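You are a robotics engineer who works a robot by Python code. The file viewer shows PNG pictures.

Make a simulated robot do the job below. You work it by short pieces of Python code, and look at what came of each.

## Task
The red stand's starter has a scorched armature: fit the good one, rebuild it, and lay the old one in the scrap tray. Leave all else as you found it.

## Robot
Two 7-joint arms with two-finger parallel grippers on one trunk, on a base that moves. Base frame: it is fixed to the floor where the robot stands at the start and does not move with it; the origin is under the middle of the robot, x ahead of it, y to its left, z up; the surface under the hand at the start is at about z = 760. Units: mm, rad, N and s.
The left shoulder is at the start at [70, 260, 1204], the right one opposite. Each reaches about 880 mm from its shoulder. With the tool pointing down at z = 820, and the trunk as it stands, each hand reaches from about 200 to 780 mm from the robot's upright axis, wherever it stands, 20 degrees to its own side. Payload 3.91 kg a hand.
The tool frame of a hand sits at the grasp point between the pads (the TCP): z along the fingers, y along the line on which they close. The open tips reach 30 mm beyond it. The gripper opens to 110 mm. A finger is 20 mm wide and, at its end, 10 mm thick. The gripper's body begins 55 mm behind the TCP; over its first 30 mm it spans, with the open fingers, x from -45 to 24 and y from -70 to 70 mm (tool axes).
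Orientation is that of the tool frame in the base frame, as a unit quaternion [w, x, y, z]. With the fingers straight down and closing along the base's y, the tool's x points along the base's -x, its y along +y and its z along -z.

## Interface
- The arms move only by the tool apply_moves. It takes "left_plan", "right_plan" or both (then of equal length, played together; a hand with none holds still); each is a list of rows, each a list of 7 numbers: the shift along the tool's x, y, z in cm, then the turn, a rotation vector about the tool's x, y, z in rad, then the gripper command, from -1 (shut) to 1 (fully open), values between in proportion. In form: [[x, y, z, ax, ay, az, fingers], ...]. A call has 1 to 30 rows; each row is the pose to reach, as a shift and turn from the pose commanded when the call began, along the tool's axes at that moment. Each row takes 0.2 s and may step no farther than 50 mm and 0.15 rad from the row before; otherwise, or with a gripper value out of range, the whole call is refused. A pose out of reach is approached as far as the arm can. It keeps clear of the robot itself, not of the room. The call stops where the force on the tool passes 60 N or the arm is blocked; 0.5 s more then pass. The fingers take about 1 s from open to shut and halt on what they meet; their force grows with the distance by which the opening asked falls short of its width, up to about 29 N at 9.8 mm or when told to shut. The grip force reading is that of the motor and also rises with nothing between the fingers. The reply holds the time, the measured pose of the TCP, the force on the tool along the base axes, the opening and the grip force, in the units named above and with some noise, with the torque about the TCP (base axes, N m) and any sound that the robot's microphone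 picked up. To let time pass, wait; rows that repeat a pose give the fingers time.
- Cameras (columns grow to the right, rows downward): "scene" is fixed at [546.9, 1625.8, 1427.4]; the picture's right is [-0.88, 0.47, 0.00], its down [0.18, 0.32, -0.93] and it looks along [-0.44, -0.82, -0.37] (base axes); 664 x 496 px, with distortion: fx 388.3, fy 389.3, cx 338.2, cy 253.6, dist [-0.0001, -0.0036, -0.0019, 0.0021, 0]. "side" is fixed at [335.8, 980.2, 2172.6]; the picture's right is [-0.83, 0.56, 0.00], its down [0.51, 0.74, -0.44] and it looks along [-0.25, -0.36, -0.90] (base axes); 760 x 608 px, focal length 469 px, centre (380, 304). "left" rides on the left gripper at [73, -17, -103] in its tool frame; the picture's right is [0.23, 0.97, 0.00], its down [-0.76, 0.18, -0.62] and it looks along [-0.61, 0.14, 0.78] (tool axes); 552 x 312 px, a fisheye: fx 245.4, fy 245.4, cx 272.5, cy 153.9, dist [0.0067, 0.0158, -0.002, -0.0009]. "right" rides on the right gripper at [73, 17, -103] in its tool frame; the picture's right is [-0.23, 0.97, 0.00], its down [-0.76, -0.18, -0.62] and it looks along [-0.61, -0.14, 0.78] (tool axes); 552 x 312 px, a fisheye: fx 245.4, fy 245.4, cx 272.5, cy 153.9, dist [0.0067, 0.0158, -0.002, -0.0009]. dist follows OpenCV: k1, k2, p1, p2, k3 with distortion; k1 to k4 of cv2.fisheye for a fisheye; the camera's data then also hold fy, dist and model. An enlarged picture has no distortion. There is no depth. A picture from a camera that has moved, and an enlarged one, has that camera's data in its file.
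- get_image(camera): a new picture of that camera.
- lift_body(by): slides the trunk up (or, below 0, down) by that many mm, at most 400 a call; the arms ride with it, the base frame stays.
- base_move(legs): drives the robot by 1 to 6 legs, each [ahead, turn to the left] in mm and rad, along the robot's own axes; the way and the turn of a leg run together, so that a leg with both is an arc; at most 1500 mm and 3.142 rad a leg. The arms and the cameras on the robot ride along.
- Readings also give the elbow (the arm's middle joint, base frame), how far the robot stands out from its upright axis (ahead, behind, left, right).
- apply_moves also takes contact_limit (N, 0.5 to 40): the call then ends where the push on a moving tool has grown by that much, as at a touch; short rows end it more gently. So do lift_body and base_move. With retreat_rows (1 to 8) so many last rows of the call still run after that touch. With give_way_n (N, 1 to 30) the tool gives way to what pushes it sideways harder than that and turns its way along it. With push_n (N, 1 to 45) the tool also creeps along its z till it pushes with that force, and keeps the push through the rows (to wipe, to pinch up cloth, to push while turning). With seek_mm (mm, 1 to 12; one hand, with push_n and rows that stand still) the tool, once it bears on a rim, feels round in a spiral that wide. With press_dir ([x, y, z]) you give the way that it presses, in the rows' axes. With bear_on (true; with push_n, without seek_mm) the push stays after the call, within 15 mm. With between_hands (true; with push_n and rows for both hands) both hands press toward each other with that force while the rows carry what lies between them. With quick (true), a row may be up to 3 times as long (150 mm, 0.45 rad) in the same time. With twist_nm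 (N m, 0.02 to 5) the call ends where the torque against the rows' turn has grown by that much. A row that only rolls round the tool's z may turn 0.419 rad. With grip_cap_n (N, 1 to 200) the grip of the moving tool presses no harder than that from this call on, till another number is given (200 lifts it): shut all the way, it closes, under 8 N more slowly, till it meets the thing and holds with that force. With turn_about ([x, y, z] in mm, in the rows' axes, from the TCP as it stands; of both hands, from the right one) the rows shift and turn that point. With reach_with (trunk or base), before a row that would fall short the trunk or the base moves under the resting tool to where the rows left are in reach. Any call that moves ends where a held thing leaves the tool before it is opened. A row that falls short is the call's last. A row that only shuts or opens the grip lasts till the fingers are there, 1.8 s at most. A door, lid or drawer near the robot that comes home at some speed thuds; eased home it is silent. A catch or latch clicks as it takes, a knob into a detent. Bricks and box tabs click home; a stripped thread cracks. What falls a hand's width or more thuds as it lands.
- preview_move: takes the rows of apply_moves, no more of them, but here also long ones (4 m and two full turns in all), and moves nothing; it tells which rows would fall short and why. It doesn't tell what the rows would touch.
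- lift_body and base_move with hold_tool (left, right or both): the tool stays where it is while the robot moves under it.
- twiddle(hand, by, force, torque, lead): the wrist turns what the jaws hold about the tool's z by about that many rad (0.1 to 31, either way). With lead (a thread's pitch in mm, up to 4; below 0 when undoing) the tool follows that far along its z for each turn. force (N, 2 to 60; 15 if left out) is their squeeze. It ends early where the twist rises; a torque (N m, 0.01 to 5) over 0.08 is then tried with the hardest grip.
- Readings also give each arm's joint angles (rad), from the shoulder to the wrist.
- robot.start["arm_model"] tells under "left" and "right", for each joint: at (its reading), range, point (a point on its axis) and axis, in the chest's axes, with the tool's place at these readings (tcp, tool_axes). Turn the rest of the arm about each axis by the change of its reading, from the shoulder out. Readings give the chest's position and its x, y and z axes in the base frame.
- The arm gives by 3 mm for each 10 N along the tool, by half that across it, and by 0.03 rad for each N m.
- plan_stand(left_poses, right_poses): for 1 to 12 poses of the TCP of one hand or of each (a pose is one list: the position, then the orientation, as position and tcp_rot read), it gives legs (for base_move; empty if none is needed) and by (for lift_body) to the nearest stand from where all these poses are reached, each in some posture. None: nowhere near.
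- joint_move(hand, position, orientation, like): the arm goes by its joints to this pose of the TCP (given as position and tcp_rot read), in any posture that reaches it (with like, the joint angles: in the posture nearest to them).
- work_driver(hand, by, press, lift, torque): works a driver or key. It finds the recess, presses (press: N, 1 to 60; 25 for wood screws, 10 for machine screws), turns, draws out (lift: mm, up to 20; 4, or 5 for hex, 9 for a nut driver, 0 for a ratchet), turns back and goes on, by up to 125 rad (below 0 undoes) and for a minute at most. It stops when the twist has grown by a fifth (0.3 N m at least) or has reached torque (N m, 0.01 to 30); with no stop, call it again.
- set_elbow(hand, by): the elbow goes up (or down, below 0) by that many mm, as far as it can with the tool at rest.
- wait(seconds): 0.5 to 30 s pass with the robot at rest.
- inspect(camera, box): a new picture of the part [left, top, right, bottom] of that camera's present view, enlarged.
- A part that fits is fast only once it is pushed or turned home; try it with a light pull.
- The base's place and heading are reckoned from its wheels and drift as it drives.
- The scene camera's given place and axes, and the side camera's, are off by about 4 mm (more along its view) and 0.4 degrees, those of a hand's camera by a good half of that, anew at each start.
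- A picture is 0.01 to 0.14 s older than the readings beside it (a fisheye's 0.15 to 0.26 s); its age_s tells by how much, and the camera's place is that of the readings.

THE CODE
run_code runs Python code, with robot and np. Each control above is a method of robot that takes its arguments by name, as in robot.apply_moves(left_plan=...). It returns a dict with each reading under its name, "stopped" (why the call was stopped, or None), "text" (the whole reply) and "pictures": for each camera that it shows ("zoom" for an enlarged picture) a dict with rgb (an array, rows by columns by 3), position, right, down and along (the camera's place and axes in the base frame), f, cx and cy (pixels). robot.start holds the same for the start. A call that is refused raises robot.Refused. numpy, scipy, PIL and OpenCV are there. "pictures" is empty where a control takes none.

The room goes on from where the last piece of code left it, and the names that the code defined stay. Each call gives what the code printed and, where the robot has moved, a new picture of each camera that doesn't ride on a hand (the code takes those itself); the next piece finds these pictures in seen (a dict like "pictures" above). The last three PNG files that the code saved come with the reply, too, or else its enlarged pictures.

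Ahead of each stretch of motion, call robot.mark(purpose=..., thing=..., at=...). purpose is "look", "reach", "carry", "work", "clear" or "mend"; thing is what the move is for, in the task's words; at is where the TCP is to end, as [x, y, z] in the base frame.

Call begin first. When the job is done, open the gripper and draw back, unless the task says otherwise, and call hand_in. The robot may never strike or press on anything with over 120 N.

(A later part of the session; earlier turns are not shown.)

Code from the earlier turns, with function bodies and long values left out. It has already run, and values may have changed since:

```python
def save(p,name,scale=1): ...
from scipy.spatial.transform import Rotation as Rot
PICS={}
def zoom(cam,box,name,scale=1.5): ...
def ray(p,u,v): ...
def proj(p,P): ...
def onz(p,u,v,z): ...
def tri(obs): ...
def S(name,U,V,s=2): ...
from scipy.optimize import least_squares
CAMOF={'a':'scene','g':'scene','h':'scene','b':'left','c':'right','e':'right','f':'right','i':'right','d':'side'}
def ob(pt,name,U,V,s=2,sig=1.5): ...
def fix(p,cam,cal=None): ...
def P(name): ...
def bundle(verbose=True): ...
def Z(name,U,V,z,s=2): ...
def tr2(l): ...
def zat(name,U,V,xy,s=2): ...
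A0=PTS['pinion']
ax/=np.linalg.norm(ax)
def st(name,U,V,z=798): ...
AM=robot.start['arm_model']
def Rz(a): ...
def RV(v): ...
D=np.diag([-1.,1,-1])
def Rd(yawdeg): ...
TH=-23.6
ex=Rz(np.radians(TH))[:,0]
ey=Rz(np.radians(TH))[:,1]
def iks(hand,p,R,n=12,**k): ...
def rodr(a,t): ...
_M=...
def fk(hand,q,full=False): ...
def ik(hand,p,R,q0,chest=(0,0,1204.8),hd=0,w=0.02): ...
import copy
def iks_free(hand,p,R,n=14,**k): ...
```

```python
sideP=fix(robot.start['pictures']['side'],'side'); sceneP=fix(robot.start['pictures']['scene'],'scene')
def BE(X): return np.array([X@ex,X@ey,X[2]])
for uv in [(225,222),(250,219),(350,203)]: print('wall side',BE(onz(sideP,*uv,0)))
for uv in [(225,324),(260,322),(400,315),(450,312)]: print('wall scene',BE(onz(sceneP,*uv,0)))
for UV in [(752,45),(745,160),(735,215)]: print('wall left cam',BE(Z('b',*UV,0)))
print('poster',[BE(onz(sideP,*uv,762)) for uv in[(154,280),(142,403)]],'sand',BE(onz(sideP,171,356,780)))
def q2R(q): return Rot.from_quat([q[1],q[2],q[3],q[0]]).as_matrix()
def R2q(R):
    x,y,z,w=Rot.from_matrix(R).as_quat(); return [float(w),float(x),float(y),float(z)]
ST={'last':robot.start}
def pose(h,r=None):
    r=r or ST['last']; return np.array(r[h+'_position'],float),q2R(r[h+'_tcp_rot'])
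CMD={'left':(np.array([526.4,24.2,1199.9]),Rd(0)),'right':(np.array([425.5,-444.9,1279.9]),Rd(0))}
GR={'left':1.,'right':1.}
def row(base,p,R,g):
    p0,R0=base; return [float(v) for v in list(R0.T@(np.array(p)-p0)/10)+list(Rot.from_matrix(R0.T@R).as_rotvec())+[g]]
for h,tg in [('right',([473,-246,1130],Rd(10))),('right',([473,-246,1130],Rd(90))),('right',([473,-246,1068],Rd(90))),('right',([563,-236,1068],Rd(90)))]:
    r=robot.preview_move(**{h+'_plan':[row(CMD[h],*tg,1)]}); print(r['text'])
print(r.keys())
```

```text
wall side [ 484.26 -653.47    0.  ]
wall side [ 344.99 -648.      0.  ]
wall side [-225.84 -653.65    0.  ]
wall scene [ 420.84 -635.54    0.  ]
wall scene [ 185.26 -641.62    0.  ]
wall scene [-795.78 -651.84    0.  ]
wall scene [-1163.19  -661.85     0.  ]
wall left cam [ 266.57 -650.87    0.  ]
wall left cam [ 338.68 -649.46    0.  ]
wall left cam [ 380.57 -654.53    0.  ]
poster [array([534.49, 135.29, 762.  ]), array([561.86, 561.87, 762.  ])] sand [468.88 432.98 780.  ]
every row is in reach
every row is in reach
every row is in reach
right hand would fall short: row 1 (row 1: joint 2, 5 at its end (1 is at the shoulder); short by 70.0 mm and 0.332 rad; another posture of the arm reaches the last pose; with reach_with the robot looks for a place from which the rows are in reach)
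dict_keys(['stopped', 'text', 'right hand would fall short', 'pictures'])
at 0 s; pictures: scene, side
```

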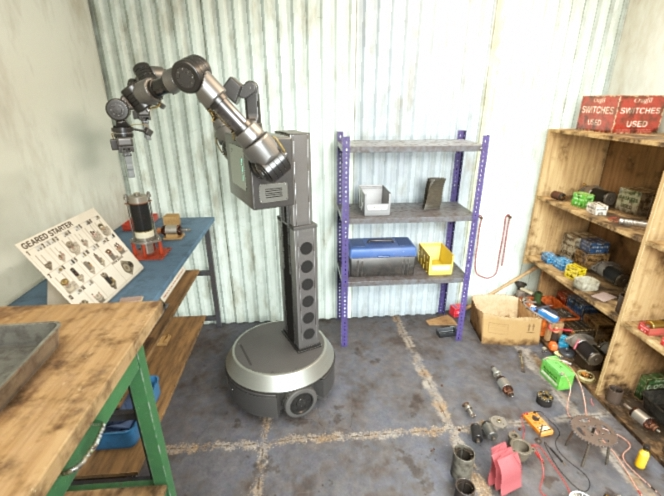

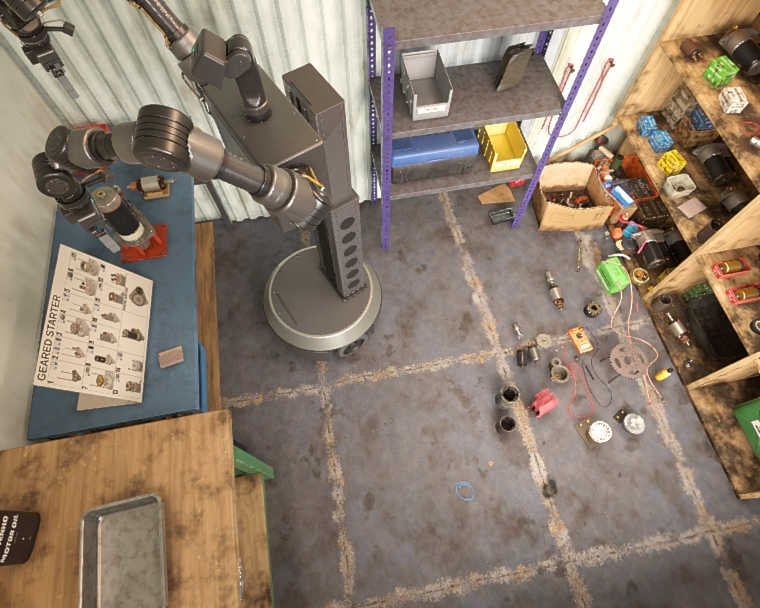

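```python
def tilt(yaw,pitch):  # pitch>0: fingers lean toward the heading yaw
    return Rz(np.radians(yaw))@RV([0,-np.radians(pitch),0])@D
core=A0+ax*91; core[2]=798; print('core',core)
QR=np.array([1.8,0.3,-2.0,1.5,-1.1,0.2,1.5]); QL=np.array([1.9,-0.15,-2.1,1.2,-1.1,0.5,-2.])
def chk(hand,nm,p,R,q0,base,lift):
    q,ep,er,el=ik(hand,p,R,q0,chest=(base[0],base[1],1204.8+lift),hd=base[2],w=.01); rg=np.array(AM[hand]['range']); m=np.minimum(q-rg[:,0],rg[:,1]-q)
    print('  %-5s %-9s L%4d'%(hand,nm,lift),q,'err %.1f %.3f'%(ep,er),'marg %.2f j%d'%(m.min(),m.argmin()+1),'elb',BE(el).round()); return q
for base in [(0,0,-24),(58,-12,-20),(58,-12,-26)]:
    print(base)
    for lift in (50,150):
        chk('right','near',[473,-246,1068],Rd(90),QR,base,lift)
        chk('right','far',[563,-236,1068],Rd(90),QR,base,lift)
        chk('right','top',[518,-241,1200],Rd(90),QR,base,lift)
        chk('right','parkA',[440,-350,792],Rd(90),QR,base,lift)
        chk('right','parkB',[530,-480,792],Rd(90),QR,base,lift)
        chk('right','parkC',[380,-560,792],Rd(90),QR,base,lift)
        chk('right','block',[363,-676,945],Rd(90),QR,base,lift)
        chk('left','ins',[518,-241,1040],Rd(-60),QL,base,lift)
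        chk('left','instop',[518,-241,1200],Rd(-60),QL,base,lift)
```

```text
core [ 386.14 -450.32  798.  ]
(0, 0, -24)
  right near      L  50 [ 2.03  0.01 -2.06  1.55 -1.09  0.47  1.12] err 0.0 0.000 marg 0.37 j5 elb [ 414. -238. 1409.]
  right far       L  50 [ 1.95 -0.25 -2.22  0.96 -1.14  0.71  0.83] err 0.1 0.000 marg 0.15 j2 elb [ 411. -145. 1370.]
  right top       L  50 [ 2.26 -0.16 -2.21  1.19 -1.12  0.9   0.91] err 0.0 0.000 marg 0.24 j2 elb [ 365. -177. 1476.]
  right parkA     L  50 [ 1.37  0.23 -1.96  1.3  -1.1  -0.08  0.68] err 0.0 0.000 marg 0.37 j5 elb [ 433. -320. 1167.]
  right parkB     L  50 [ 1.32 -0.05 -2.57  0.34 -0.81  0.74  0.42] err 1.1 0.003 marg 0.00 j3 elb [ 427. -228. 1136.]
  right parkC     L  50 [ 1.34  0.59 -1.89  1.16 -1.08 -0.01  0.18] err 0.0 0.000 marg 0.38 j5 elb [ 385. -450. 1169.]
  right block     L  50 [ 1.71  0.7  -2.13  1.07 -1.2   0.31 -0.01] err 0.0 0.000 marg 0.27 j5 elb [ 373. -485. 1280.]
  left  ins       L  50 [ 2.32 -0.39 -2.57  1.62 -0.27  0.54 -3.  ] err 74.2 0.280 marg 0.00 j3 elb [ 341.   99. 1469.]
  left  instop    L  50 [ 2.52 -0.29 -2.57  1.45 -0.08  0.98 -3.  ] err 68.7 0.231 marg 0.00 j3 elb [ 299.  134. 1532.]
  right near      L 150 [ 1.8   0.   -2.05  1.5  -1.1   0.26  1.08] err 0.0 0.000 marg 0.36 j5 elb [ 440. -237. 1426.]
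  right far       L 150 [ 1.72 -0.25 -2.16  0.88 -1.16  0.5   0.77] err 0.1 0.000 marg 0.16 j2 elb [ 428. -146. 1393.]
  right top       L 150 [ 2.06 -0.11 -2.12  1.28 -1.12  0.63  0.98] err 0.0 0.000 marg 0.29 j2 elb [ 406. -196. 1516.]
  right parkA     L 150 [ 1.09  0.15 -1.76  0.91 -1.07 -0.22  0.33] err 0.0 0.000 marg 0.40 j5 elb [ 400. -290. 1174.]
  right parkB     L 150 [ 1.14 -0.04 -2.57  0.26 -0.64  0.63  0.48] err 28.7 0.066 marg 0.00 j3 elb [ 401. -230. 1175.]
  right parkC     L 150 [ 1.07  0.45 -1.68  0.73 -1.02 -0.06 -0.13] err 0.0 0.000 marg 0.45 j5 elb [ 377. -398. 1182.]
  right block     L 150 [ 1.44  0.64 -1.97  0.86 -1.13  0.22 -0.13] err 0.0 0.000 marg 0.34 j5 elb [ 382. -466. 1301.]
  left  ins       L 150 [ 2.11 -0.4  -2.57  1.64 -0.4   0.32 -3.  ] err 78.9 0.330 marg 0.00 j3 elb [ 377.   94. 1508.]
  left  instop    L 150 [ 2.41 -0.36 -2.57  1.59 -0.19  0.69 -3.  ] err 71.9 0.260 marg 0.00 j3 elb [ 322.  111. 1598.]
(58, -12, -20)
  right near      L  50 [ 2.07  0.16 -2.02  1.91 -1.07  0.35  1.37] err 0.0 0.000 marg 0.40 j5 elb [ 483. -255. 1425.]
  right far       L  50 [ 2.02  0.   -2.08  1.47 -1.1   0.49  1.12] err 0.0 0.000 marg 0.36 j5 elb [ 490. -194. 1404.]
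  right top       L  50 [ 2.33  0.07 -2.07  1.61 -1.1   0.74  1.18] err 0.0 0.000 marg 0.37 j5 elb [ 429. -223. 1505.]
  right parkA     L  50 [ 1.36  0.41 -1.98  1.66 -1.09 -0.23  0.88] err 0.0 0.000 marg 0.38 j5 elb [ 499. -346. 1169.]
  right parkB     L  50 [ 1.35  0.39 -1.92  1.03 -1.09  0.04  0.33] err 0.0 0.000 marg 0.37 j5 elb [ 500. -339. 1165.]
  right parkC     L  50 [ 1.29  0.86 -1.85  1.52 -1.07 -0.16  0.3 ] err 0.0 0.000 marg 0.40 j5 elb [ 417. -493. 1173.]
  right block     L  50 [ 1.78  1.   -2.12  1.46 -1.22  0.15  0.1 ] err 0.0 0.000 marg 0.25 j5 elb [ 387. -533. 1286.]
  left  ins       L  50 [ 2.36 -0.4  -2.57  1.67 -0.11  0.57 -3.  ] err 42.1 0.242 marg 0.00 j2 elb [ 380.  130. 1479.]
  left  instop    L  50 [ 2.6  -0.39 -2.57  1.48  0.04  0.99 -3.  ] err 40.5 0.123 marg 0.00 j3 elb [ 320.  131. 1536.]
  right near      L 150 [ 1.83  0.15 -2.05  1.86 -1.08  0.13  1.34] err 0.0 0.000 marg 0.38 j5 elb [ 514. -247. 1439.]
  right far       L 150 [ 1.79  0.   -2.06  1.42 -1.11  0.29  1.08] err 0.0 0.000 marg 0.35 j5 elb [ 514. -192. 1422.]
  right top       L 150 [ 2.12  0.09 -2.05  1.7  -1.08  0.49  1.25] err 0.0 0.000 marg 0.38 j5 elb [ 475. -228. 1540.]
  right parkA     L 150 [ 1.07  0.38 -1.81  1.34 -1.05 -0.36  0.58] err 0.0 0.000 marg 0.42 j5 elb [ 465. -334. 1174.]
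  right parkB     L 150 [ 1.11  0.2  -1.81  0.48 -1.01  0.06  0.01] err 0.0 0.000 marg 0.45 j4 elb [ 480. -268. 1180.]
  right parkC     L 150 [ 1.    0.75 -1.64  1.21 -0.98 -0.22  0.06] err 0.0 0.000 marg 0.49 j5 elb [ 407. -462. 1191.]
  right block     L 150 [ 1.44  0.97 -1.91  1.3  -1.12  0.04  0.  ] err 0.0 0.000 marg 0.35 j5 elb [ 397. -523. 1313.]
  left  ins       L 150 [ 2.14 -0.4  -2.57  1.7  -0.25  0.33 -3.  ] err 50.1 0.318 marg 0.00 j2 elb [ 422.  132. 1518.]
  left  instop    L 150 [ 2.47 -0.4  -2.57  1.62 -0.04  0.72 -3.  ] err 40.7 0.193 marg 0.00 j2 elb [ 354.  128. 1607.]
(58, -12, -26)
  right near      L  50 [ 2.06  0.04 -2.    1.79 -1.07  0.39  1.29] err 0.0 0.000 marg 0.40 j5 elb [ 458. -251. 1422.]
  right far       L  50 [ 2.   -0.15 -2.08  1.31 -1.12  0.55  1.03] err 0.0 0.000 marg 0.25 j2 elb [ 463. -181. 1395.]
  right top       L  50 [ 2.31 -0.07 -2.07  1.47 -1.09  0.79  1.1 ] err 0.0 0.000 marg 0.33 j2 elb [ 405. -209. 1498.]
  right parkA     L  50 [ 1.37  0.27 -1.99  1.54 -1.09 -0.18  0.81] err 0.0 0.000 marg 0.37 j5 elb [ 476. -339. 1169.]
  right parkB     L  50 [ 1.34  0.19 -1.94  0.79 -1.12  0.11  0.21] err 0.0 0.000 marg 0.35 j5 elb [ 479. -309. 1157.]
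  right parkC     L  50 [ 1.33  0.69 -1.89  1.41 -1.08 -0.11  0.27] err 0.0 0.000 marg 0.39 j5 elb [ 407. -481. 1172.]
  right block     L  50 [ 1.75  0.82 -2.11  1.34 -1.19  0.21  0.08] err 0.0 0.000 marg 0.27 j5 elb [ 383. -519. 1288.]
  left  ins       L  50 [ 2.37 -0.4  -2.57  1.75 -0.22  0.5  -3.  ] err 49.3 0.185 marg 0.00 j3 elb [ 389.   97. 1482.]
  left  instop    L  50 [ 2.62 -0.29 -2.57  1.62 -0.05  0.91 -3.  ] err 44.7 0.143 marg 0.00 j3 elb [ 332.  135. 1553.]
  right near      L 150 [ 1.82  0.02 -2.03  1.74 -1.08  0.17  1.25] err 0.0 0.000 marg 0.38 j5 elb [ 488. -246. 1436.]
  right far       L 150 [ 1.77 -0.15 -2.06  1.25 -1.13  0.34  0.98] err 0.0 0.000 marg 0.25 j2 elb [ 486. -182. 1414.]
  right top       L 150 [ 2.1  -0.05 -2.03  1.56 -1.08  0.54  1.16] err 0.0 0.000 marg 0.36 j2 elb [ 450. -219. 1534.]
  right parkA     L 150 [ 1.08  0.23 -1.82  1.21 -1.06 -0.32  0.5 ] err 0.0 0.000 marg 0.40 j5 elb [ 442. -323. 1173.]
  right parkB     L 150 [ 1.15 -0.05 -2.56  0.34 -0.68  0.61  0.46] err 0.4 0.001 marg 0.01 j3 elb [ 451. -229. 1176.]
  right parkC     L 150 [ 1.05  0.59 -1.69  1.07 -1.   -0.18  0.  ] err 0.0 0.000 marg 0.46 j5 elb [ 396. -446. 1186.]
  right block     L 150 [ 1.46  0.78 -1.95  1.17 -1.12  0.1  -0.03] err 0.0 0.000 marg 0.35 j5 elb [ 392. -508. 1311.]
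  left  ins       L 150 [ 2.14 -0.4  -2.57  1.75 -0.36  0.27 -3.  ] err 52.8 0.237 marg 0.00 j2 elb [ 434.   94. 1516.]
  left  instop    L 150 [ 2.48 -0.36 -2.57  1.72 -0.15  0.65 -3.  ] err 47.1 0.168 marg 0.00 j3 elb [ 365.  110. 1614.]
at 0 s; pictures: none, as the robot has not moved
```

```python
for base in [(49,-9,-20),(58,-12,-22)]:
    print(base)
    for lift in (0,80):
        chk('right','near',[473,-246,1068],Rd(90),QR,base,lift)
        chk('right','far',[563,-236,1068],Rd(90),QR,base,lift)
        chk('right','top',[518,-241,1200],Rd(90),QR,base,lift)
        chk('right','cradle',core+[0,0,20],Rd(-23.8),QR+[0,0,0,0,0,0,1],base,lift)
        chk('right','cradle2',core+[0,0,20],Rd(156.2),QR-[0,0,0,0,0,0,1],base,lift)
        chk('left','ins',[518,-241,1040],Rd(30),QL,base,lift)
        chk('left','instop',[518,-241,1200],Rd(30),QL,base,lift)
        chk('left','wait',[526,24,1200],Rd(0),QL,base,lift)
q0=np.array(robot.start['right_joint angles'])
for tg,R in [([465,-260,1200],Rd(90)),([440,-300,1200],Rd(60))]:
  q1=chk('right','jm',tg,R,QR,(0,0,0),0)
  for s in np.linspace(0,1,11):
    T,RT,pts,_=fk('right',q0+(q1-q0)*s,True); T=T+[0,0,1204.8]; pts=pts+[0,0,1204.8]
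    print(round(s,1),T.round(),RT[:,2],'elbow',BE(pts[3]).round(),'wrist',BE(pts[4]).round())
```

```text
(49, -9, -20)
  right near      L   0 [ 2.18  0.16 -2.02  1.86 -1.07  0.48  1.33] err 0.0 0.000 marg 0.39 j5 elb [ 453. -257. 1410.]
  right far       L   0 [ 2.11 -0.02 -2.11  1.41 -1.11  0.62  1.08] err 0.0 0.000 marg 0.36 j5 elb [ 463. -187. 1387.]
  right top       L   0 [ 2.42  0.02 -2.14  1.48 -1.12  0.89  1.08] err 0.0 0.000 marg 0.35 j5 elb [ 395. -208. 1479.]
  right cradle    L   0 [ 1.53  0.73 -1.97  1.87 -1.16 -0.16  2.76] err 0.0 0.000 marg 0.24 j7 elb [ 450. -454. 1180.]
  right cradle2   L   0 [ 1.56  0.71 -2.03  1.88 -1.13 -0.14 -0.37] err 0.0 0.000 marg 0.34 j5 elb [ 452. -451. 1188.]
  left  ins       L   0 [ 2.07 -0.22 -2.06  1.36 -1.08  0.6  -2.23] err 0.0 0.000 marg 0.18 j2 elb [ 433.  187. 1367.]
  left  instop    L   0 [ 2.42 -0.29 -2.22  1.2  -0.98  1.08 -2.3 ] err 0.1 0.000 marg 0.11 j2 elb [ 358.  160. 1461.]
  left  wait      L   0 [ 2.57  0.43 -2.12  2.   -1.13  0.78 -2.86] err 0.1 0.000 marg 0.14 j7 elb [ 300.  421. 1494.]
  right near      L  80 [ 2.    0.15 -2.04  1.87 -1.07  0.29  1.34] err 0.0 0.000 marg 0.39 j5 elb [ 486. -252. 1429.]
  right far       L  80 [ 1.94 -0.01 -2.09  1.42 -1.11  0.44  1.09] err 0.0 0.000 marg 0.36 j5 elb [ 490. -190. 1408.]
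  right top       L  80 [ 2.26  0.07 -2.08  1.61 -1.09  0.67  1.18] err 0.0 0.000 marg 0.37 j5 elb [ 436. -222. 1515.]
  right cradle    L  80 [ 1.27  0.7  -1.84  1.69 -1.13 -0.28  2.59] err 0.0 0.000 marg 0.33 j5 elb [ 440. -447. 1186.]
  right cradle2   L  80 [ 1.31  0.69 -1.92  1.7  -1.08 -0.26 -0.53] err 0.0 0.000 marg 0.38 j5 elb [ 445. -443. 1196.]
  left  ins       L  80 [ 1.89 -0.22 -2.05  1.34 -1.1   0.42 -2.25] err 0.0 0.000 marg 0.18 j2 elb [ 458.  188. 1384.]
  left  instop    L  80 [ 2.25 -0.24 -2.1   1.31 -1.05  0.81 -2.26] err 0.0 0.000 marg 0.16 j2 elb [ 399.  179. 1500.]
  left  wait      L  80 [ 2.38  0.47 -2.07  2.12 -1.11  0.55 -2.76] err 0.0 0.000 marg 0.24 j7 elb [ 345.  437. 1527.]
(58, -12, -22)
  right near      L   0 [ 2.18  0.13 -2.01  1.86 -1.07  0.49  1.34] err 0.0 0.000 marg 0.40 j5 elb [ 453. -256. 1411.]
  right far       L   0 [ 2.12 -0.06 -2.1   1.4  -1.11  0.63  1.08] err 0.0 0.000 marg 0.34 j2 elb [ 463. -188. 1387.]
  right top       L   0 [ 2.42 -0.01 -2.11  1.48 -1.11  0.89  1.08] err 0.0 0.000 marg 0.36 j5 elb [ 395. -208. 1479.]
  right cradle    L   0 [ 1.53  0.69 -1.98  1.87 -1.16 -0.16  2.77] err 0.0 0.000 marg 0.24 j7 elb [ 451. -454. 1180.]
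  right cradle2   L   0 [ 1.56  0.67 -2.03  1.88 -1.12 -0.14 -0.37] err 0.0 0.000 marg 0.34 j5 elb [ 454. -451. 1189.]
  left  ins       L   0 [ 2.08 -0.16 -2.04  1.45 -1.07  0.56 -2.17] err 0.0 0.000 marg 0.24 j2 elb [ 452.  195. 1373.]
  left  instop    L   0 [ 2.43 -0.22 -2.16  1.28 -1.03  1.01 -2.27] err 0.1 0.000 marg 0.18 j2 elb [ 375.  173. 1468.]
  left  wait      L   0 [ 2.58  0.48 -2.09  2.07 -1.16  0.77 -2.81] err 0.0 0.000 marg 0.19 j7 elb [ 314.  432. 1491.]
  right near      L  80 [ 2.    0.12 -2.02  1.86 -1.07  0.3   1.34] err 0.0 0.000 marg 0.40 j5 elb [ 486. -252. 1430.]
  right far       L  80 [ 1.94 -0.05 -2.07  1.42 -1.11  0.45  1.09] err 0.0 0.000 marg 0.35 j2 elb [ 490. -191. 1408.]
  right top       L  80 [ 2.26  0.03 -2.06  1.6  -1.09  0.68  1.18] err 0.0 0.000 marg 0.38 j5 elb [ 436. -222. 1515.]
  right cradle    L  80 [ 1.28  0.67 -1.85  1.69 -1.13 -0.28  2.6 ] err 0.0 0.000 marg 0.33 j5 elb [ 441. -448. 1185.]
  right cradle2   L  80 [ 1.32  0.65 -1.93  1.7  -1.08 -0.26 -0.52] err 0.0 0.000 marg 0.38 j5 elb [ 446. -444. 1196.]
  left  ins       L  80 [ 1.9  -0.17 -2.04  1.43 -1.09  0.39 -2.19] err 0.0 0.000 marg 0.23 j2 elb [ 477.  194. 1389.]
  left  instop    L  80 [ 2.26 -0.18 -2.07  1.4  -1.06  0.77 -2.2 ] err 0.0 0.000 marg 0.23 j2 elb [ 417.  190. 1506.]
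  left  wait      L  80 [ 2.39  0.52 -2.05  2.19 -1.13  0.54 -2.7 ] err 0.0 0.000 marg 0.30 j7 elb [ 360.  445. 1525.]
  right jm        L   0 [ 2.57  0.51 -2.22  1.91 -1.23  0.76  1.24] err 0.0 0.000 marg 0.24 j5 elb [ 418. -280. 1482.]
0.0 [ 425. -445. 1281.] [ 0. -0. -1.] elbow [ 340. -351. 1513.] wrist [ 518. -199. 1517.]
0.1 [ 367. -529. 1272.] [ 0.13  0.15 -0.98] elbow [ 290. -446. 1476.] wrist [ 494. -337. 1510.]
0.2 [ 330. -571. 1221.] [ 0.23  0.34 -0.91] elbow [ 262. -517. 1408.] wrist [ 477. -440. 1456.]
0.3 [ 328. -568. 1157.] [ 0.27  0.52 -0.81] elbow [ 265. -557. 1326.] wrist [ 483. -489. 1378.]
0.4 [ 357. -526. 1105.] [ 0.24  0.68 -0.69] elbow [ 300. -563. 1253.] wrist [ 513. -481. 1306.]
0.5 [ 398. -457. 1081.] [ 0.13  0.78 -0.61] elbow [ 357. -539. 1208.] wrist [ 554. -425. 1265.]
0.6 [ 433. -378. 1084.] [-0.02  0.8  -0.6 ] elbow [ 420. -494. 1202.] wrist [ 585. -340. 1265.]
0.7 [ 453. -308. 1102.] [-0.14  0.71 -0.68] elbow [ 471. -437. 1239.] wrist [ 592. -246. 1299.]
0.8 [ 460. -260. 1127.] [-0.19  0.54 -0.82] elbow [ 493. -377. 1308.] wrist [ 571. -161. 1349.]
0.9 [ 463. -244. 1156.] [-0.14  0.29 -0.95] elbow [ 476. -324. 1396.] wrist [ 529.  -96. 1400.]
1.0 [ 465. -260. 1200.] [ 0.  0. -1.] elbow [ 418. -280. 1482.] wrist [ 477.  -57. 1446.]
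  right jm        L   0 [ 2.63  0.62 -2.26  1.99 -1.27  0.75  1.71] err 0.0 0.000 marg 0.20 j5 elb [ 408. -324. 1476.]
0.0 [ 425. -445. 1281.] [ 0. -0. -1.] elbow [ 340. -351. 1513.] wrist [ 518. -199. 1517.]
0.1 [ 364. -528. 1274.] [ 0.12  0.14 -0.98] elbow [ 287. -444. 1479.] wrist [ 491. -334. 1512.]
0.2 [ 323. -570. 1225.] [ 0.22  0.31 -0.92] elbow [ 256. -515. 1414.] wrist [ 471. -436. 1461.]
0.3 [ 317. -569. 1162.] [ 0.26  0.5  -0.83] elbow [ 255. -556. 1334.] wrist [ 473. -487. 1386.]
0.4 [ 341. -530. 1111.] [ 0.24  0.65 -0.72] elbow [ 287. -566. 1262.] wrist [ 499. -484. 1317.]
0.5 [ 379. -466. 1085.] [ 0.14  0.75 -0.64] elbow [ 341. -548. 1216.] wrist [ 536. -434. 1276.]
0.6 [ 413. -394. 1086.] [-0.    0.77 -0.64] elbow [ 402. -509. 1208.] wrist [ 567. -356. 1274.]
0.7 [ 433. -331. 1103.] [-0.12  0.69 -0.71] elbow [ 452. -459. 1241.] wrist [ 575. -270. 1304.]
0.8 [ 440. -290. 1126.] [-0.17  0.52 -0.84] elbow [ 476. -407. 1307.] wrist [ 557. -192. 1352.]
0.9 [ 442. -280. 1156.] [-0.12  0.28 -0.95] elbow [ 462. -361. 1392.] wrist [ 519. -134. 1402.]
1.0 [ 440. -300. 1200.] [ 0.  0. -1.] elbow [ 408. -324. 1476.] wrist [ 471. -100. 1447.]
at 0 s; pictures: none, as the robot has not moved
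```

```python
s1=zoom('side',[180,200,300,420],'s1',1.5); CAMOF['s1']='side'
s2=zoom('scene',[120,255,250,450],'s2',1.5); CAMOF['s2']='scene'
print(BE(tri([(sideP,213,222),(sceneP,205,316)])[0]),tri([(sideP,213,222),(sceneP,205,316)])[1])
print(BE(tri([(sideP,207,347),(sceneP,159,377)])[0]))
```

```text
[ 527.65 -591.45   94.42] [4.8, 4.8]
[538.39 186.91 234.9 ]
at 0 s; pictures: s1.png, s2.png
```

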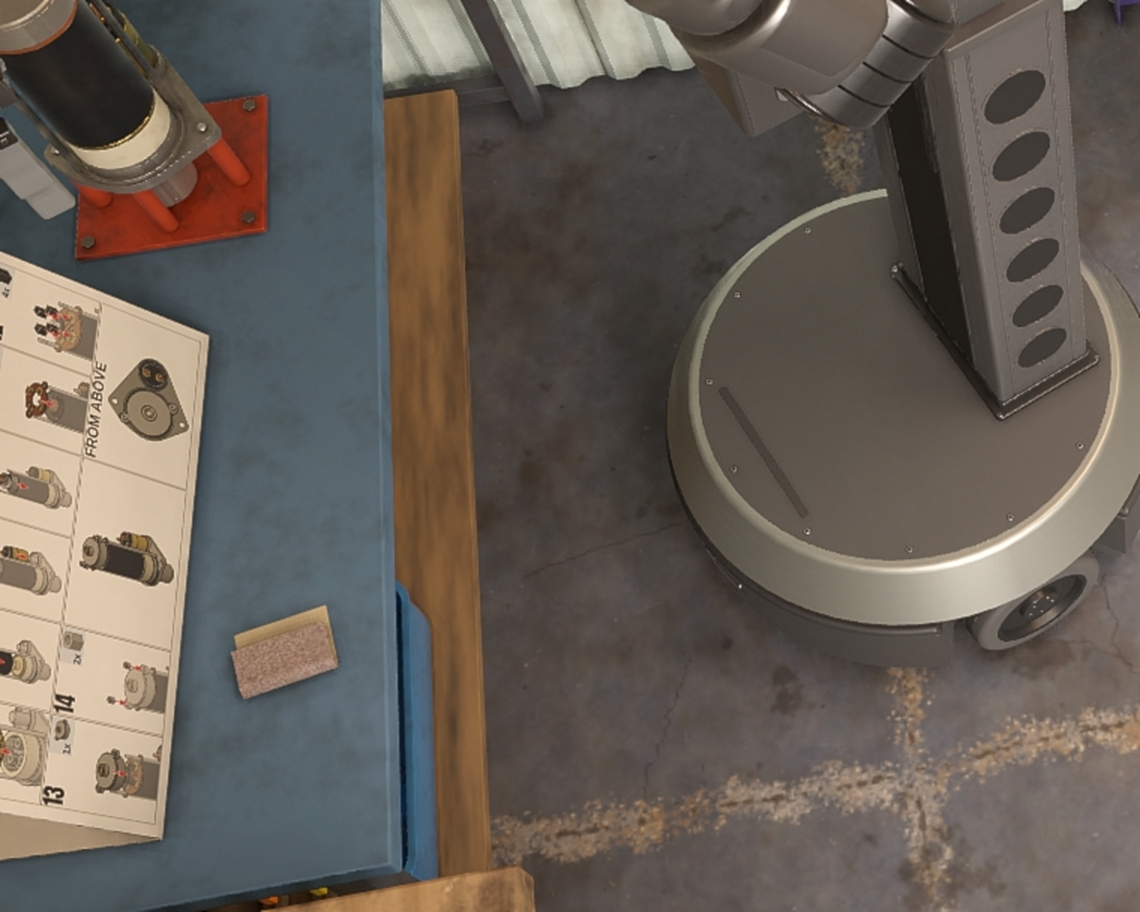

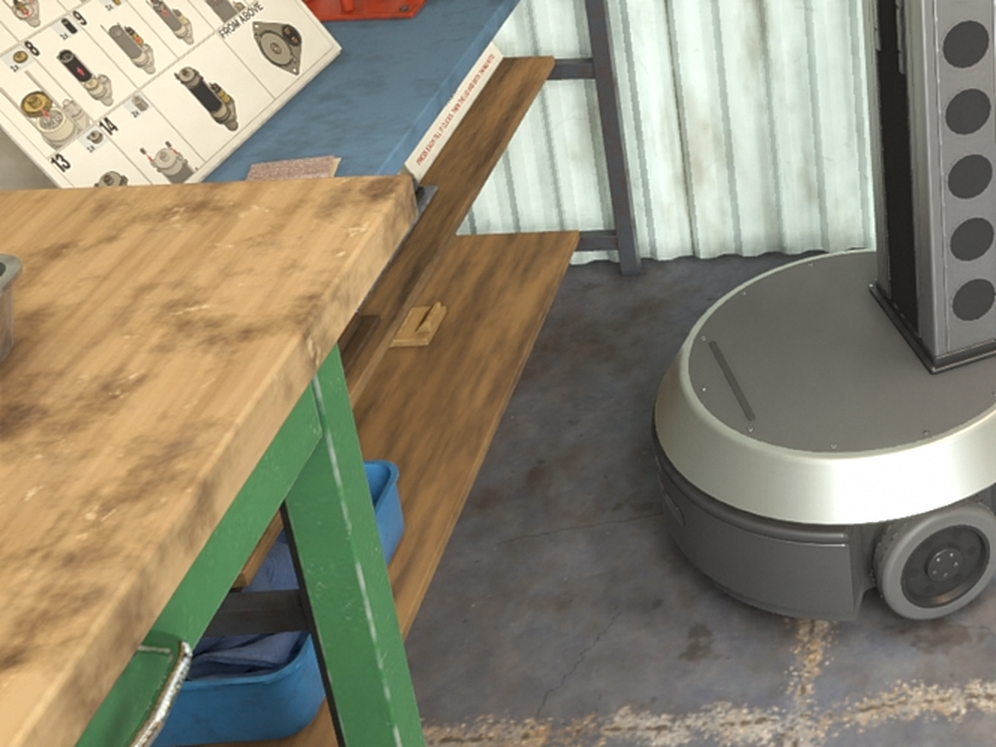

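```python
for base in [(80,0,-20),(80,0,-24),(110,0,-22),(110,0,-26)]:
    print(base)
    for lift in (0,):
        chk('right','near',[473,-246,1068],Rd(90),QR,base,lift)
        chk('right','far',[563,-236,1068],Rd(90),QR,base,lift)
        chk('right','top',[518,-241,1200],Rd(90),QR,base,lift)
        chk('right','cradle',core+[0,0,20],Rd(-23.8),QR+[0,0,0,0,0,0,1],base,lift)
        chk('right','parkB',[530,-480,792],Rd(90),QR,base,lift)
        chk('right','tray',[510,-755,805],tilt(-113.6,20),QR,base,lift)
        chk('left','ins',[518,-241,1040],Rd(30),QL,base,lift)
        chk('left','instop',[518,-241,1200],Rd(30),QL,base,lift)
```

```text
(80, 0, -20)
  right near      L   0 [ 2.2   0.22 -2.    1.99 -1.07  0.45  1.4 ] err 0.0 0.000 marg 0.40 j5 elb [ 473. -260. 1415.]
  right far       L   0 [ 2.14  0.06 -2.08  1.58 -1.1   0.56  1.16] err 0.0 0.000 marg 0.37 j5 elb [ 486. -197. 1397.]
  right top       L   0 [ 2.45  0.11 -2.09  1.64 -1.11  0.84  1.15] err 0.0 0.000 marg 0.35 j5 elb [ 414. -220. 1487.]
  right cradle    L   0 [ 1.53  0.8  -1.99  1.96 -1.16 -0.2   2.77] err 0.0 0.000 marg 0.24 j7 elb [ 457. -457. 1180.]
  right parkB     L   0 [ 1.48  0.5  -1.98  1.27 -1.11  0.05  0.45] err 0.0 0.000 marg 0.36 j5 elb [ 511. -359. 1161.]
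  right tray      L   0 [ 0.96  0.41 -0.14  0.55 -0.09 -1.45  1.47] err 0.0 0.000 marg 0.51 j4 elb [ 470. -352. 1029.]
  left  ins       L   0 [ 2.08 -0.25 -2.01  1.41 -1.08  0.58 -2.15] err 0.0 0.000 marg 0.16 j2 elb [ 454.  198. 1370.]
  left  instop    L   0 [ 2.44 -0.29 -2.14  1.25 -1.    1.04 -2.23] err 0.1 0.000 marg 0.11 j2 elb [ 375.  177. 1466.]
(80, 0, -24)
  right near      L   0 [ 2.19  0.14 -1.99  1.91 -1.06  0.47  1.34] err 0.0 0.000 marg 0.41 j5 elb [ 457. -256. 1414.]
  right far       L   0 [ 2.13 -0.04 -2.07  1.48 -1.1   0.6   1.1 ] err 0.0 0.000 marg 0.37 j2 elb [ 469. -190. 1392.]
  right top       L   0 [ 2.44  0.02 -2.08  1.55 -1.1   0.87  1.1 ] err 0.0 0.000 marg 0.36 j5 elb [ 399. -210. 1483.]
  right cradle    L   0 [ 1.53  0.7  -1.99  1.9  -1.16 -0.16  2.74] err 0.0 0.000 marg 0.27 j7 elb [ 447. -452. 1181.]
  right parkB     L   0 [ 1.48  0.38 -1.99  1.16 -1.11  0.1   0.4 ] err 0.0 0.000 marg 0.35 j5 elb [ 499. -346. 1158.]
  right tray      L   0 [ 1.14  0.3  -0.24  0.21 -0.   -1.27  1.4 ] err 2.3 0.005 marg 0.17 j4 elb [ 483. -336. 1080.]
  left  ins       L   0 [ 2.09 -0.16 -2.02  1.51 -1.07  0.54 -2.09] err 0.0 0.000 marg 0.25 j2 elb [ 472.  204. 1376.]
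  left  instop    L   0 [ 2.43 -0.2  -2.11  1.34 -1.04  0.98 -2.2 ] err 0.0 0.000 marg 0.20 j2 elb [ 394.  189. 1472.]
(110, 0, -22)
  right near      L   0 [ 2.21  0.22 -1.97  2.08 -1.06  0.43  1.46] err 0.0 0.000 marg 0.41 j5 elb [ 488. -261. 1419.]
  right far       L   0 [ 2.16  0.07 -2.04  1.68 -1.08  0.53  1.22] err 0.0 0.000 marg 0.39 j5 elb [ 502. -203. 1403.]
  right top       L   0 [ 2.46  0.13 -2.03  1.73 -1.1   0.82  1.21] err 0.0 0.000 marg 0.37 j5 elb [ 426. -228. 1492.]
  right cradle    L   0 [ 1.53  0.81 -2.    2.03 -1.16 -0.23  2.78] err 0.0 0.000 marg 0.22 j7 elb [ 466. -460. 1180.]
  right parkB     L   0 [ 1.48  0.52 -1.98  1.37 -1.11  0.01  0.48] err 0.0 0.000 marg 0.36 j5 elb [ 522. -369. 1163.]
  right tray      L   0 [ 0.94  0.46 -0.16  0.6  -0.57 -1.46  1.9 ] err 0.0 0.000 marg 0.55 j6 elb [ 476. -371. 1029.]
  left  ins       L   0 [ 2.1  -0.21 -1.97  1.54 -1.07  0.53 -2.03] err 0.0 0.000 marg 0.19 j2 elb [ 487.  209. 1377.]
  left  instop    L   0 [ 2.45 -0.23 -2.04  1.37 -1.03  0.97 -2.13] err 0.0 0.000 marg 0.17 j2 elb [ 407.  199. 1476.]
(110, 0, -26)
  right near      L   0 [ 2.2   0.15 -1.96  2.   -1.05  0.45  1.4 ] err 0.0 0.000 marg 0.42 j5 elb [ 471. -258. 1418.]
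  right far       L   0 [ 2.15 -0.02 -2.03  1.59 -1.08  0.57  1.16] err 0.0 0.000 marg 0.38 j2 elb [ 485. -196. 1399.]
  right top       L   0 [ 2.45  0.05 -2.02  1.65 -1.09  0.85  1.16] err 0.0 0.000 marg 0.38 j5 elb [ 411. -219. 1489.]
  right cradle    L   0 [ 1.53  0.71 -2.    1.96 -1.16 -0.19  2.75] err 0.0 0.000 marg 0.25 j7 elb [ 455. -456. 1181.]
  right parkB     L   0 [ 1.48  0.41 -1.99  1.27 -1.11  0.05  0.44] err 0.0 0.000 marg 0.36 j5 elb [ 510. -357. 1161.]
  right tray      L   0 [ 0.99  0.29 -0.19  0.51  0.19 -1.43  1.2 ] err 0.0 0.000 marg 0.48 j4 elb [ 475. -336. 1030.]
  left  ins       L   0 [ 2.1  -0.13 -1.98  1.63 -1.06  0.5  -1.96] err 0.0 0.000 marg 0.28 j2 elb [ 505.  212. 1382.]
  left  instop    L   0 [ 2.45 -0.15 -2.03  1.46 -1.05  0.93 -2.08] err 0.0 0.000 marg 0.25 j2 elb [ 425.  208. 1481.]
at 0 s; pictures: none, as the robot has not moved
```

```python
def upd(r,show=True):
    ST['last']=r
    if show:
        print('stopped:',r.get('stopped'))
        for h in ('left','right'):
            if h+'_position' in r: print(h,r[h+'_position'],r[h+'_tcp_rot'],'F',r[h+'_ft_force'],'T',r[h+'_ft_torque'],'w',r[h+'_grip_width'],'gf',r[h+'_gripper_force'],'q',r[h+'_joint angles'])
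        known=('left_','right_','trunk travel','stands out','chest axes','time')
        print(' | '.join(l for l in r['text'].split('\n') if not l.startswith(known)))
    return r
robot.mark(purpose='reach',thing="the starter's near nut",at=[535,-445,1280])
r=upd(robot.base_move(legs=[[110,0]],hold_tool='left'))
q0=np.array(r['right_joint angles']); ch=np.array(r['chest position'])
for tg,R in [([500,-290,1270],Rd(90)),([490,-300,1250],Rd(70))]:
  q1=chk('right','jm',tg,R,QR,(ch[0],ch[1],0),ch[2]-1204.8)
  for s in np.linspace(0,1,11):
    T,RT,pts,_=fk('right',q0+(q1-q0)*s,True); T=T+ch; pts=pts+ch
    print(round(s,1),T.round(),RT[:,2],'elbow',BE(pts[3]).round(),'wrist',BE(pts[4]).round())
```

```text
stopped: None
left [526.9, 23.6, 1202.2] [0.0, 0.001, 1.0, 0.0] F [0.2, 0.0, -0.1] T [-0.01, 0.02, 0.0] w 110.0 gf 0.2 q [2.676, -0.002, -2.197, 1.864, -0.618, 0.892, -2.758]
right [536.1, -446.1, 1280.0] [0.0, 0.001, 1.0, 0.0] F [0.3, 0.1, 0.3] T [0.01, 0.0, -0.03] w 110.0 gf 0.0 q [-0.23, 2.56, 0.384, 1.665, -1.419, 0.941, 2.068]
robot x, y, heading: [111.1, -1.4, 0.001] | chest position: [111.6, -0.2, 1203.9]
  right jm        L   0 [ 2.84  0.59 -2.26  2.02 -1.32  0.95  1.18] err 0.1 0.000 marg 0.12 j1 elb [ 451. -293. 1513.]
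0.0 [ 537. -445. 1281.] [ 0. -0. -1.] elbow [ 443. -307. 1512.] wrist [ 621. -154. 1516.]
0.1 [ 472. -525. 1278.] [ 0.13  0.16 -0.98] elbow [ 385. -403. 1478.] wrist [ 588. -293. 1516.]
0.2 [ 430. -562. 1234.] [ 0.24  0.36 -0.9 ] elbow [ 351. -475. 1409.] wrist [ 564. -396. 1466.]
0.3 [ 426. -556. 1178.] [ 0.28  0.56 -0.78] elbow [ 353. -516. 1326.] wrist [ 566. -446. 1393.]
0.4 [ 452. -514. 1138.] [ 0.24  0.72 -0.65] elbow [ 389. -523. 1255.] wrist [ 595. -439. 1329.]
0.5 [ 488. -449. 1125.] [ 0.11  0.81 -0.57] elbow [ 448. -501. 1216.] wrist [ 633. -386. 1300.]
0.6 [ 516. -377. 1138.] [-0.05  0.81 -0.58] elbow [ 509. -460. 1220.] wrist [ 660. -306. 1312.]
0.7 [ 527. -317. 1164.] [-0.17  0.71 -0.68] elbow [ 554. -411. 1267.] wrist [ 658. -221. 1356.]
0.8 [ 524. -279. 1193.] [-0.2   0.52 -0.83] elbow [ 563. -362. 1345.] wrist [ 627. -147. 1411.]
0.9 [ 516. -270. 1226.] [-0.13  0.27 -0.95] elbow [ 529. -322. 1434.] wrist [ 574.  -95. 1463.]
1.0 [ 500. -290. 1270.] [ 0.  0. -1.] elbow [ 451. -293. 1513.] wrist [ 511.  -67. 1505.]
  right jm        L   0 [ 2.82  0.65 -2.22  2.1  -1.33  0.91  1.58] err 0.1 0.000 marg 0.14 j5 elb [ 461. -312. 1498.]
0.0 [ 537. -445. 1281.] [ 0. -0. -1.] elbow [ 443. -307. 1512.] wrist [ 621. -154. 1516.]
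0.1 [ 472. -524. 1278.] [ 0.13  0.15 -0.98] elbow [ 384. -401. 1479.] wrist [ 587. -289. 1516.]
0.2 [ 428. -561. 1236.] [ 0.23  0.34 -0.91] elbow [ 349. -473. 1413.] wrist [ 561. -390. 1469.]
0.3 [ 421. -555. 1180.] [ 0.27  0.53 -0.8 ] elbow [ 348. -514. 1332.] wrist [ 561. -440. 1398.]
0.4 [ 444. -515. 1138.] [ 0.24  0.69 -0.68] elbow [ 381. -524. 1261.] wrist [ 585. -437. 1335.]
0.5 [ 478. -452. 1123.] [ 0.12  0.79 -0.61] elbow [ 436. -507. 1219.] wrist [ 620. -388. 1304.]
0.6 [ 504. -384. 1133.] [-0.03  0.79 -0.61] elbow [ 497. -470. 1219.] wrist [ 645. -314. 1312.]
0.7 [ 515. -325. 1155.] [-0.14  0.7  -0.7 ] elbow [ 543. -424. 1260.] wrist [ 645. -233. 1350.]
0.8 [ 513. -288. 1181.] [-0.18  0.52 -0.84] elbow [ 558. -378. 1333.] wrist [ 617. -162. 1401.]
0.9 [ 505. -280. 1211.] [-0.12  0.27 -0.96] elbow [ 530. -340. 1419.] wrist [ 567. -111. 1449.]
1.0 [ 490. -300. 1250.] [ 0.  0. -1.] elbow [ 461. -312. 1498.] wrist [ 508.  -83. 1488.]
at 3 s; pictures: scene, side
```

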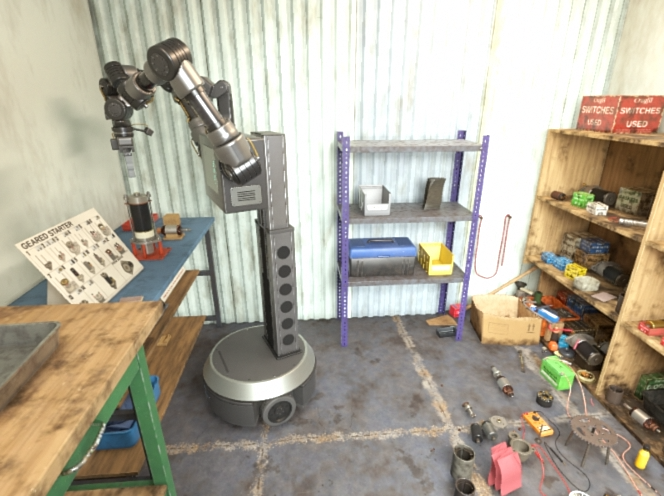

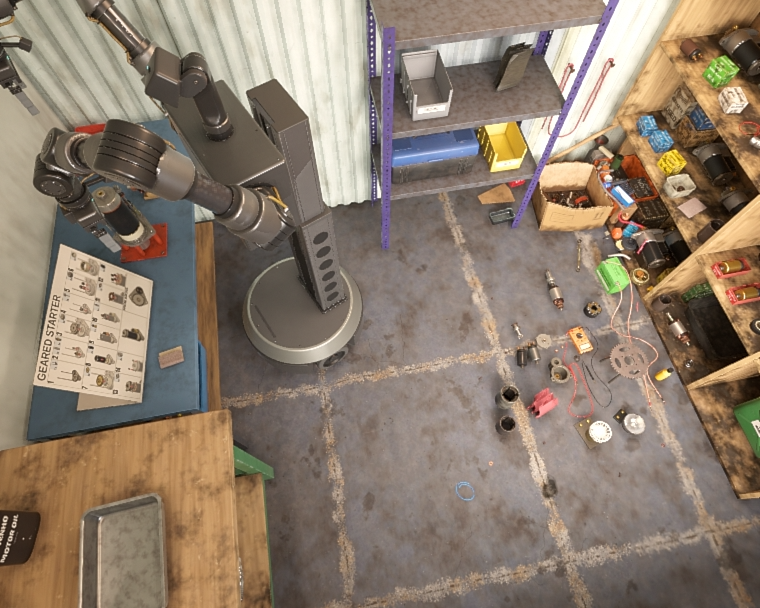

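```python
tg=[500,-295,1245]; R=Rd(80)
q1=chk('right','jm',tg,R,QR,(ch[0],ch[1],0),ch[2]-1204.8)
robot.mark(purpose='reach',thing="the starter's near nut",at=tg)
try:
    r=upd(robot.joint_move(hand='right',position=tg,orientation=R2q(R),like=[float(v) for v in q1]))
    ok=True
except robot.Refused as e:
    print('refused',e); ok=False
if ok and r['stopped'] is None and r['right_joint angles'][1]<1.2:
    r=upd(robot.base_move(legs=[[0,float(np.radians(-23.6))]],hold_tool='both'))
    r=robot.get_image(camera='right'); PICS['r1']=r['pictures']['right']; CAMOF['r1']='right'; save(PICS['r1'],'r1.png',2)
```

```text
right jm        L   0 [ 2.79  0.64 -2.22  2.08 -1.31  0.89  1.41] err 0.1 0.000 marg 0.15 j5 elb [ 468. -304. 1497.]
stopped: None
left [528.7, 24.0, 1200.6] [0.0, 0.0, 1.0, 0.0] F [-0.1, -0.8, -0.2] T [0.0, 0.03, -0.01] w 110.0 gf 0.1 q [2.674, 0.0, -2.196, 1.864, -0.621, 0.89, -2.759]
right [500.7, -295.6, 1244.6] [0.001, -0.641, 0.767, 0.0] F [-0.8, -0.2, 0.4] T [0.01, 0.0, 0.0] w 110.0 gf 0.0 q [2.801, 0.634, -2.239, 2.082, -1.295, 0.887, 1.417]
robot x, y, heading: [111.0, -1.3, 0.001] | chest position: [111.3, -0.7, 1204.8]
stopped: None
left [526.6, 27.6, 1200.5] [0.0, -0.001, 1.0, -0.003] F [1.0, -0.1, 0.1] T [0.01, 0.0, -0.01] w 110.0 gf 0.1 q [2.834, 0.377, -2.342, 2.238, -0.726, 0.803, -2.55]
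right [501.2, -292.6, 1245.2] [-0.001, -0.644, 0.765, 0.001] F [-0.3, 0.3, 0.4] T [-0.03, 0.02, -0.01] w 110.0 gf 0.1 q [2.578, 0.173, -2.138, 1.682, -1.119, 0.948, 1.203]
robot x, y, heading: [109.5, -2.7, -0.412] | chest position: [111.5, -0.4, 1204.4]
at 14 s; pictures: scene, side, r1.png
```

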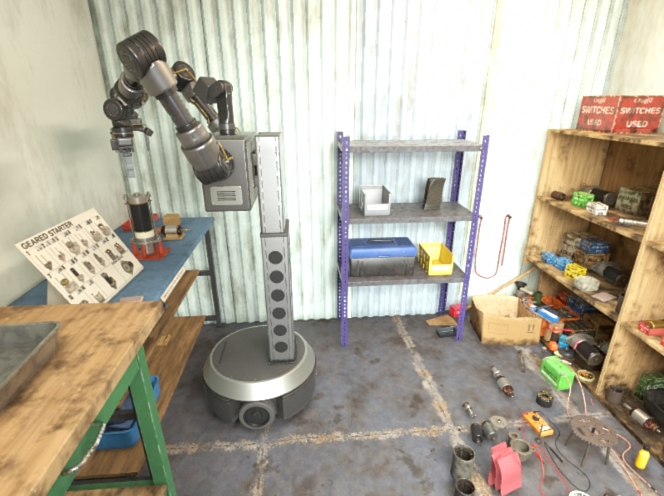

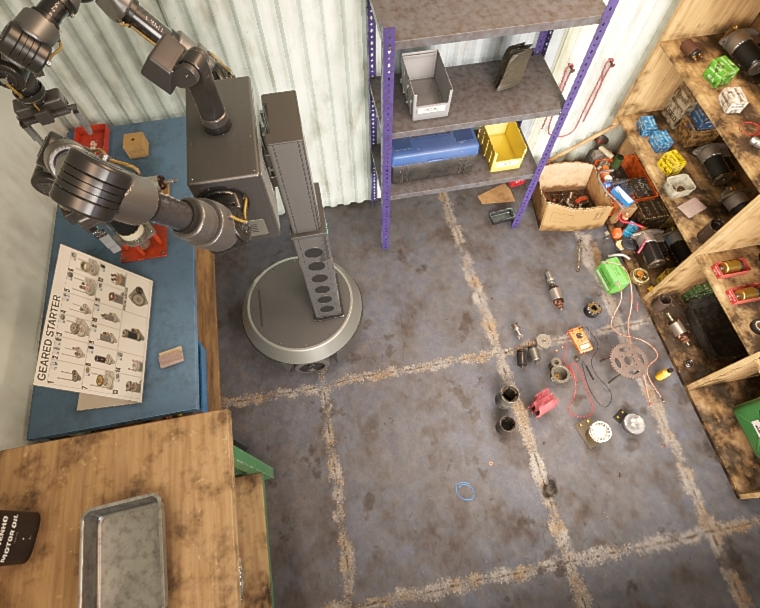

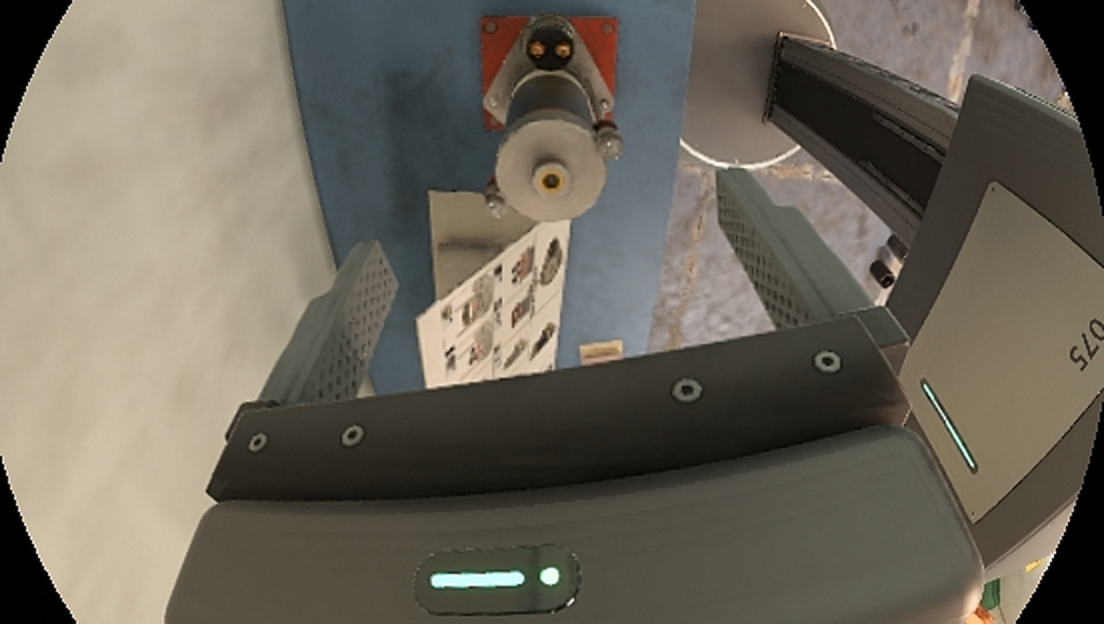

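```python
def hz(cam,box,name,scale=2,n=1):
    Zs=[robot.inspect(camera=cam,box=[int(round(b)) for b in box])['pictures']['zoom'] for i in range(n)]
    Z_=dict(Zs[-1])
    for k in('position','right','down','along'): Z_[k]=np.mean([z[k] for z in Zs],0)
    PICS[name]=Z_; CAMOF[name]=cam; save(Z_,name+'.png',scale); return Z_
np.set_printoptions(precision=4,suppress=True)
for i in range(5):
    r=robot.get_image(camera='right'); p=r['pictures']['right']; print(p['position'],p['along'],p['right'])
print(r.keys())
np.set_printoptions(precision=2,suppress=True)
hz('right',[235,45,320,125],'r2'); hz('right',[232,2,318,75],'r3'); hz('left',[45,0,110,65],'l2')
```

```text
[ 472.1 -363.6 1348.5] [ 0.2418  0.5753 -0.7813] [-0.92    0.3918  0.0038]
[ 472.1 -363.6 1348.5] [ 0.2418  0.5753 -0.7813] [-0.92    0.3918  0.0038]
[ 472.1 -363.6 1348.5] [ 0.2418  0.5753 -0.7813] [-0.92    0.3918  0.0038]
[ 472.1 -363.6 1348.5] [ 0.2418  0.5753 -0.7813] [-0.92    0.3918  0.0038]
[ 472.1 -363.6 1348.5] [ 0.2418  0.5753 -0.7813] [-0.92    0.3918  0.0038]
dict_keys(['stopped', 'text', 'taken', 'pictures'])
at 14 s; pictures: r2.png, r3.png, l2.png
```

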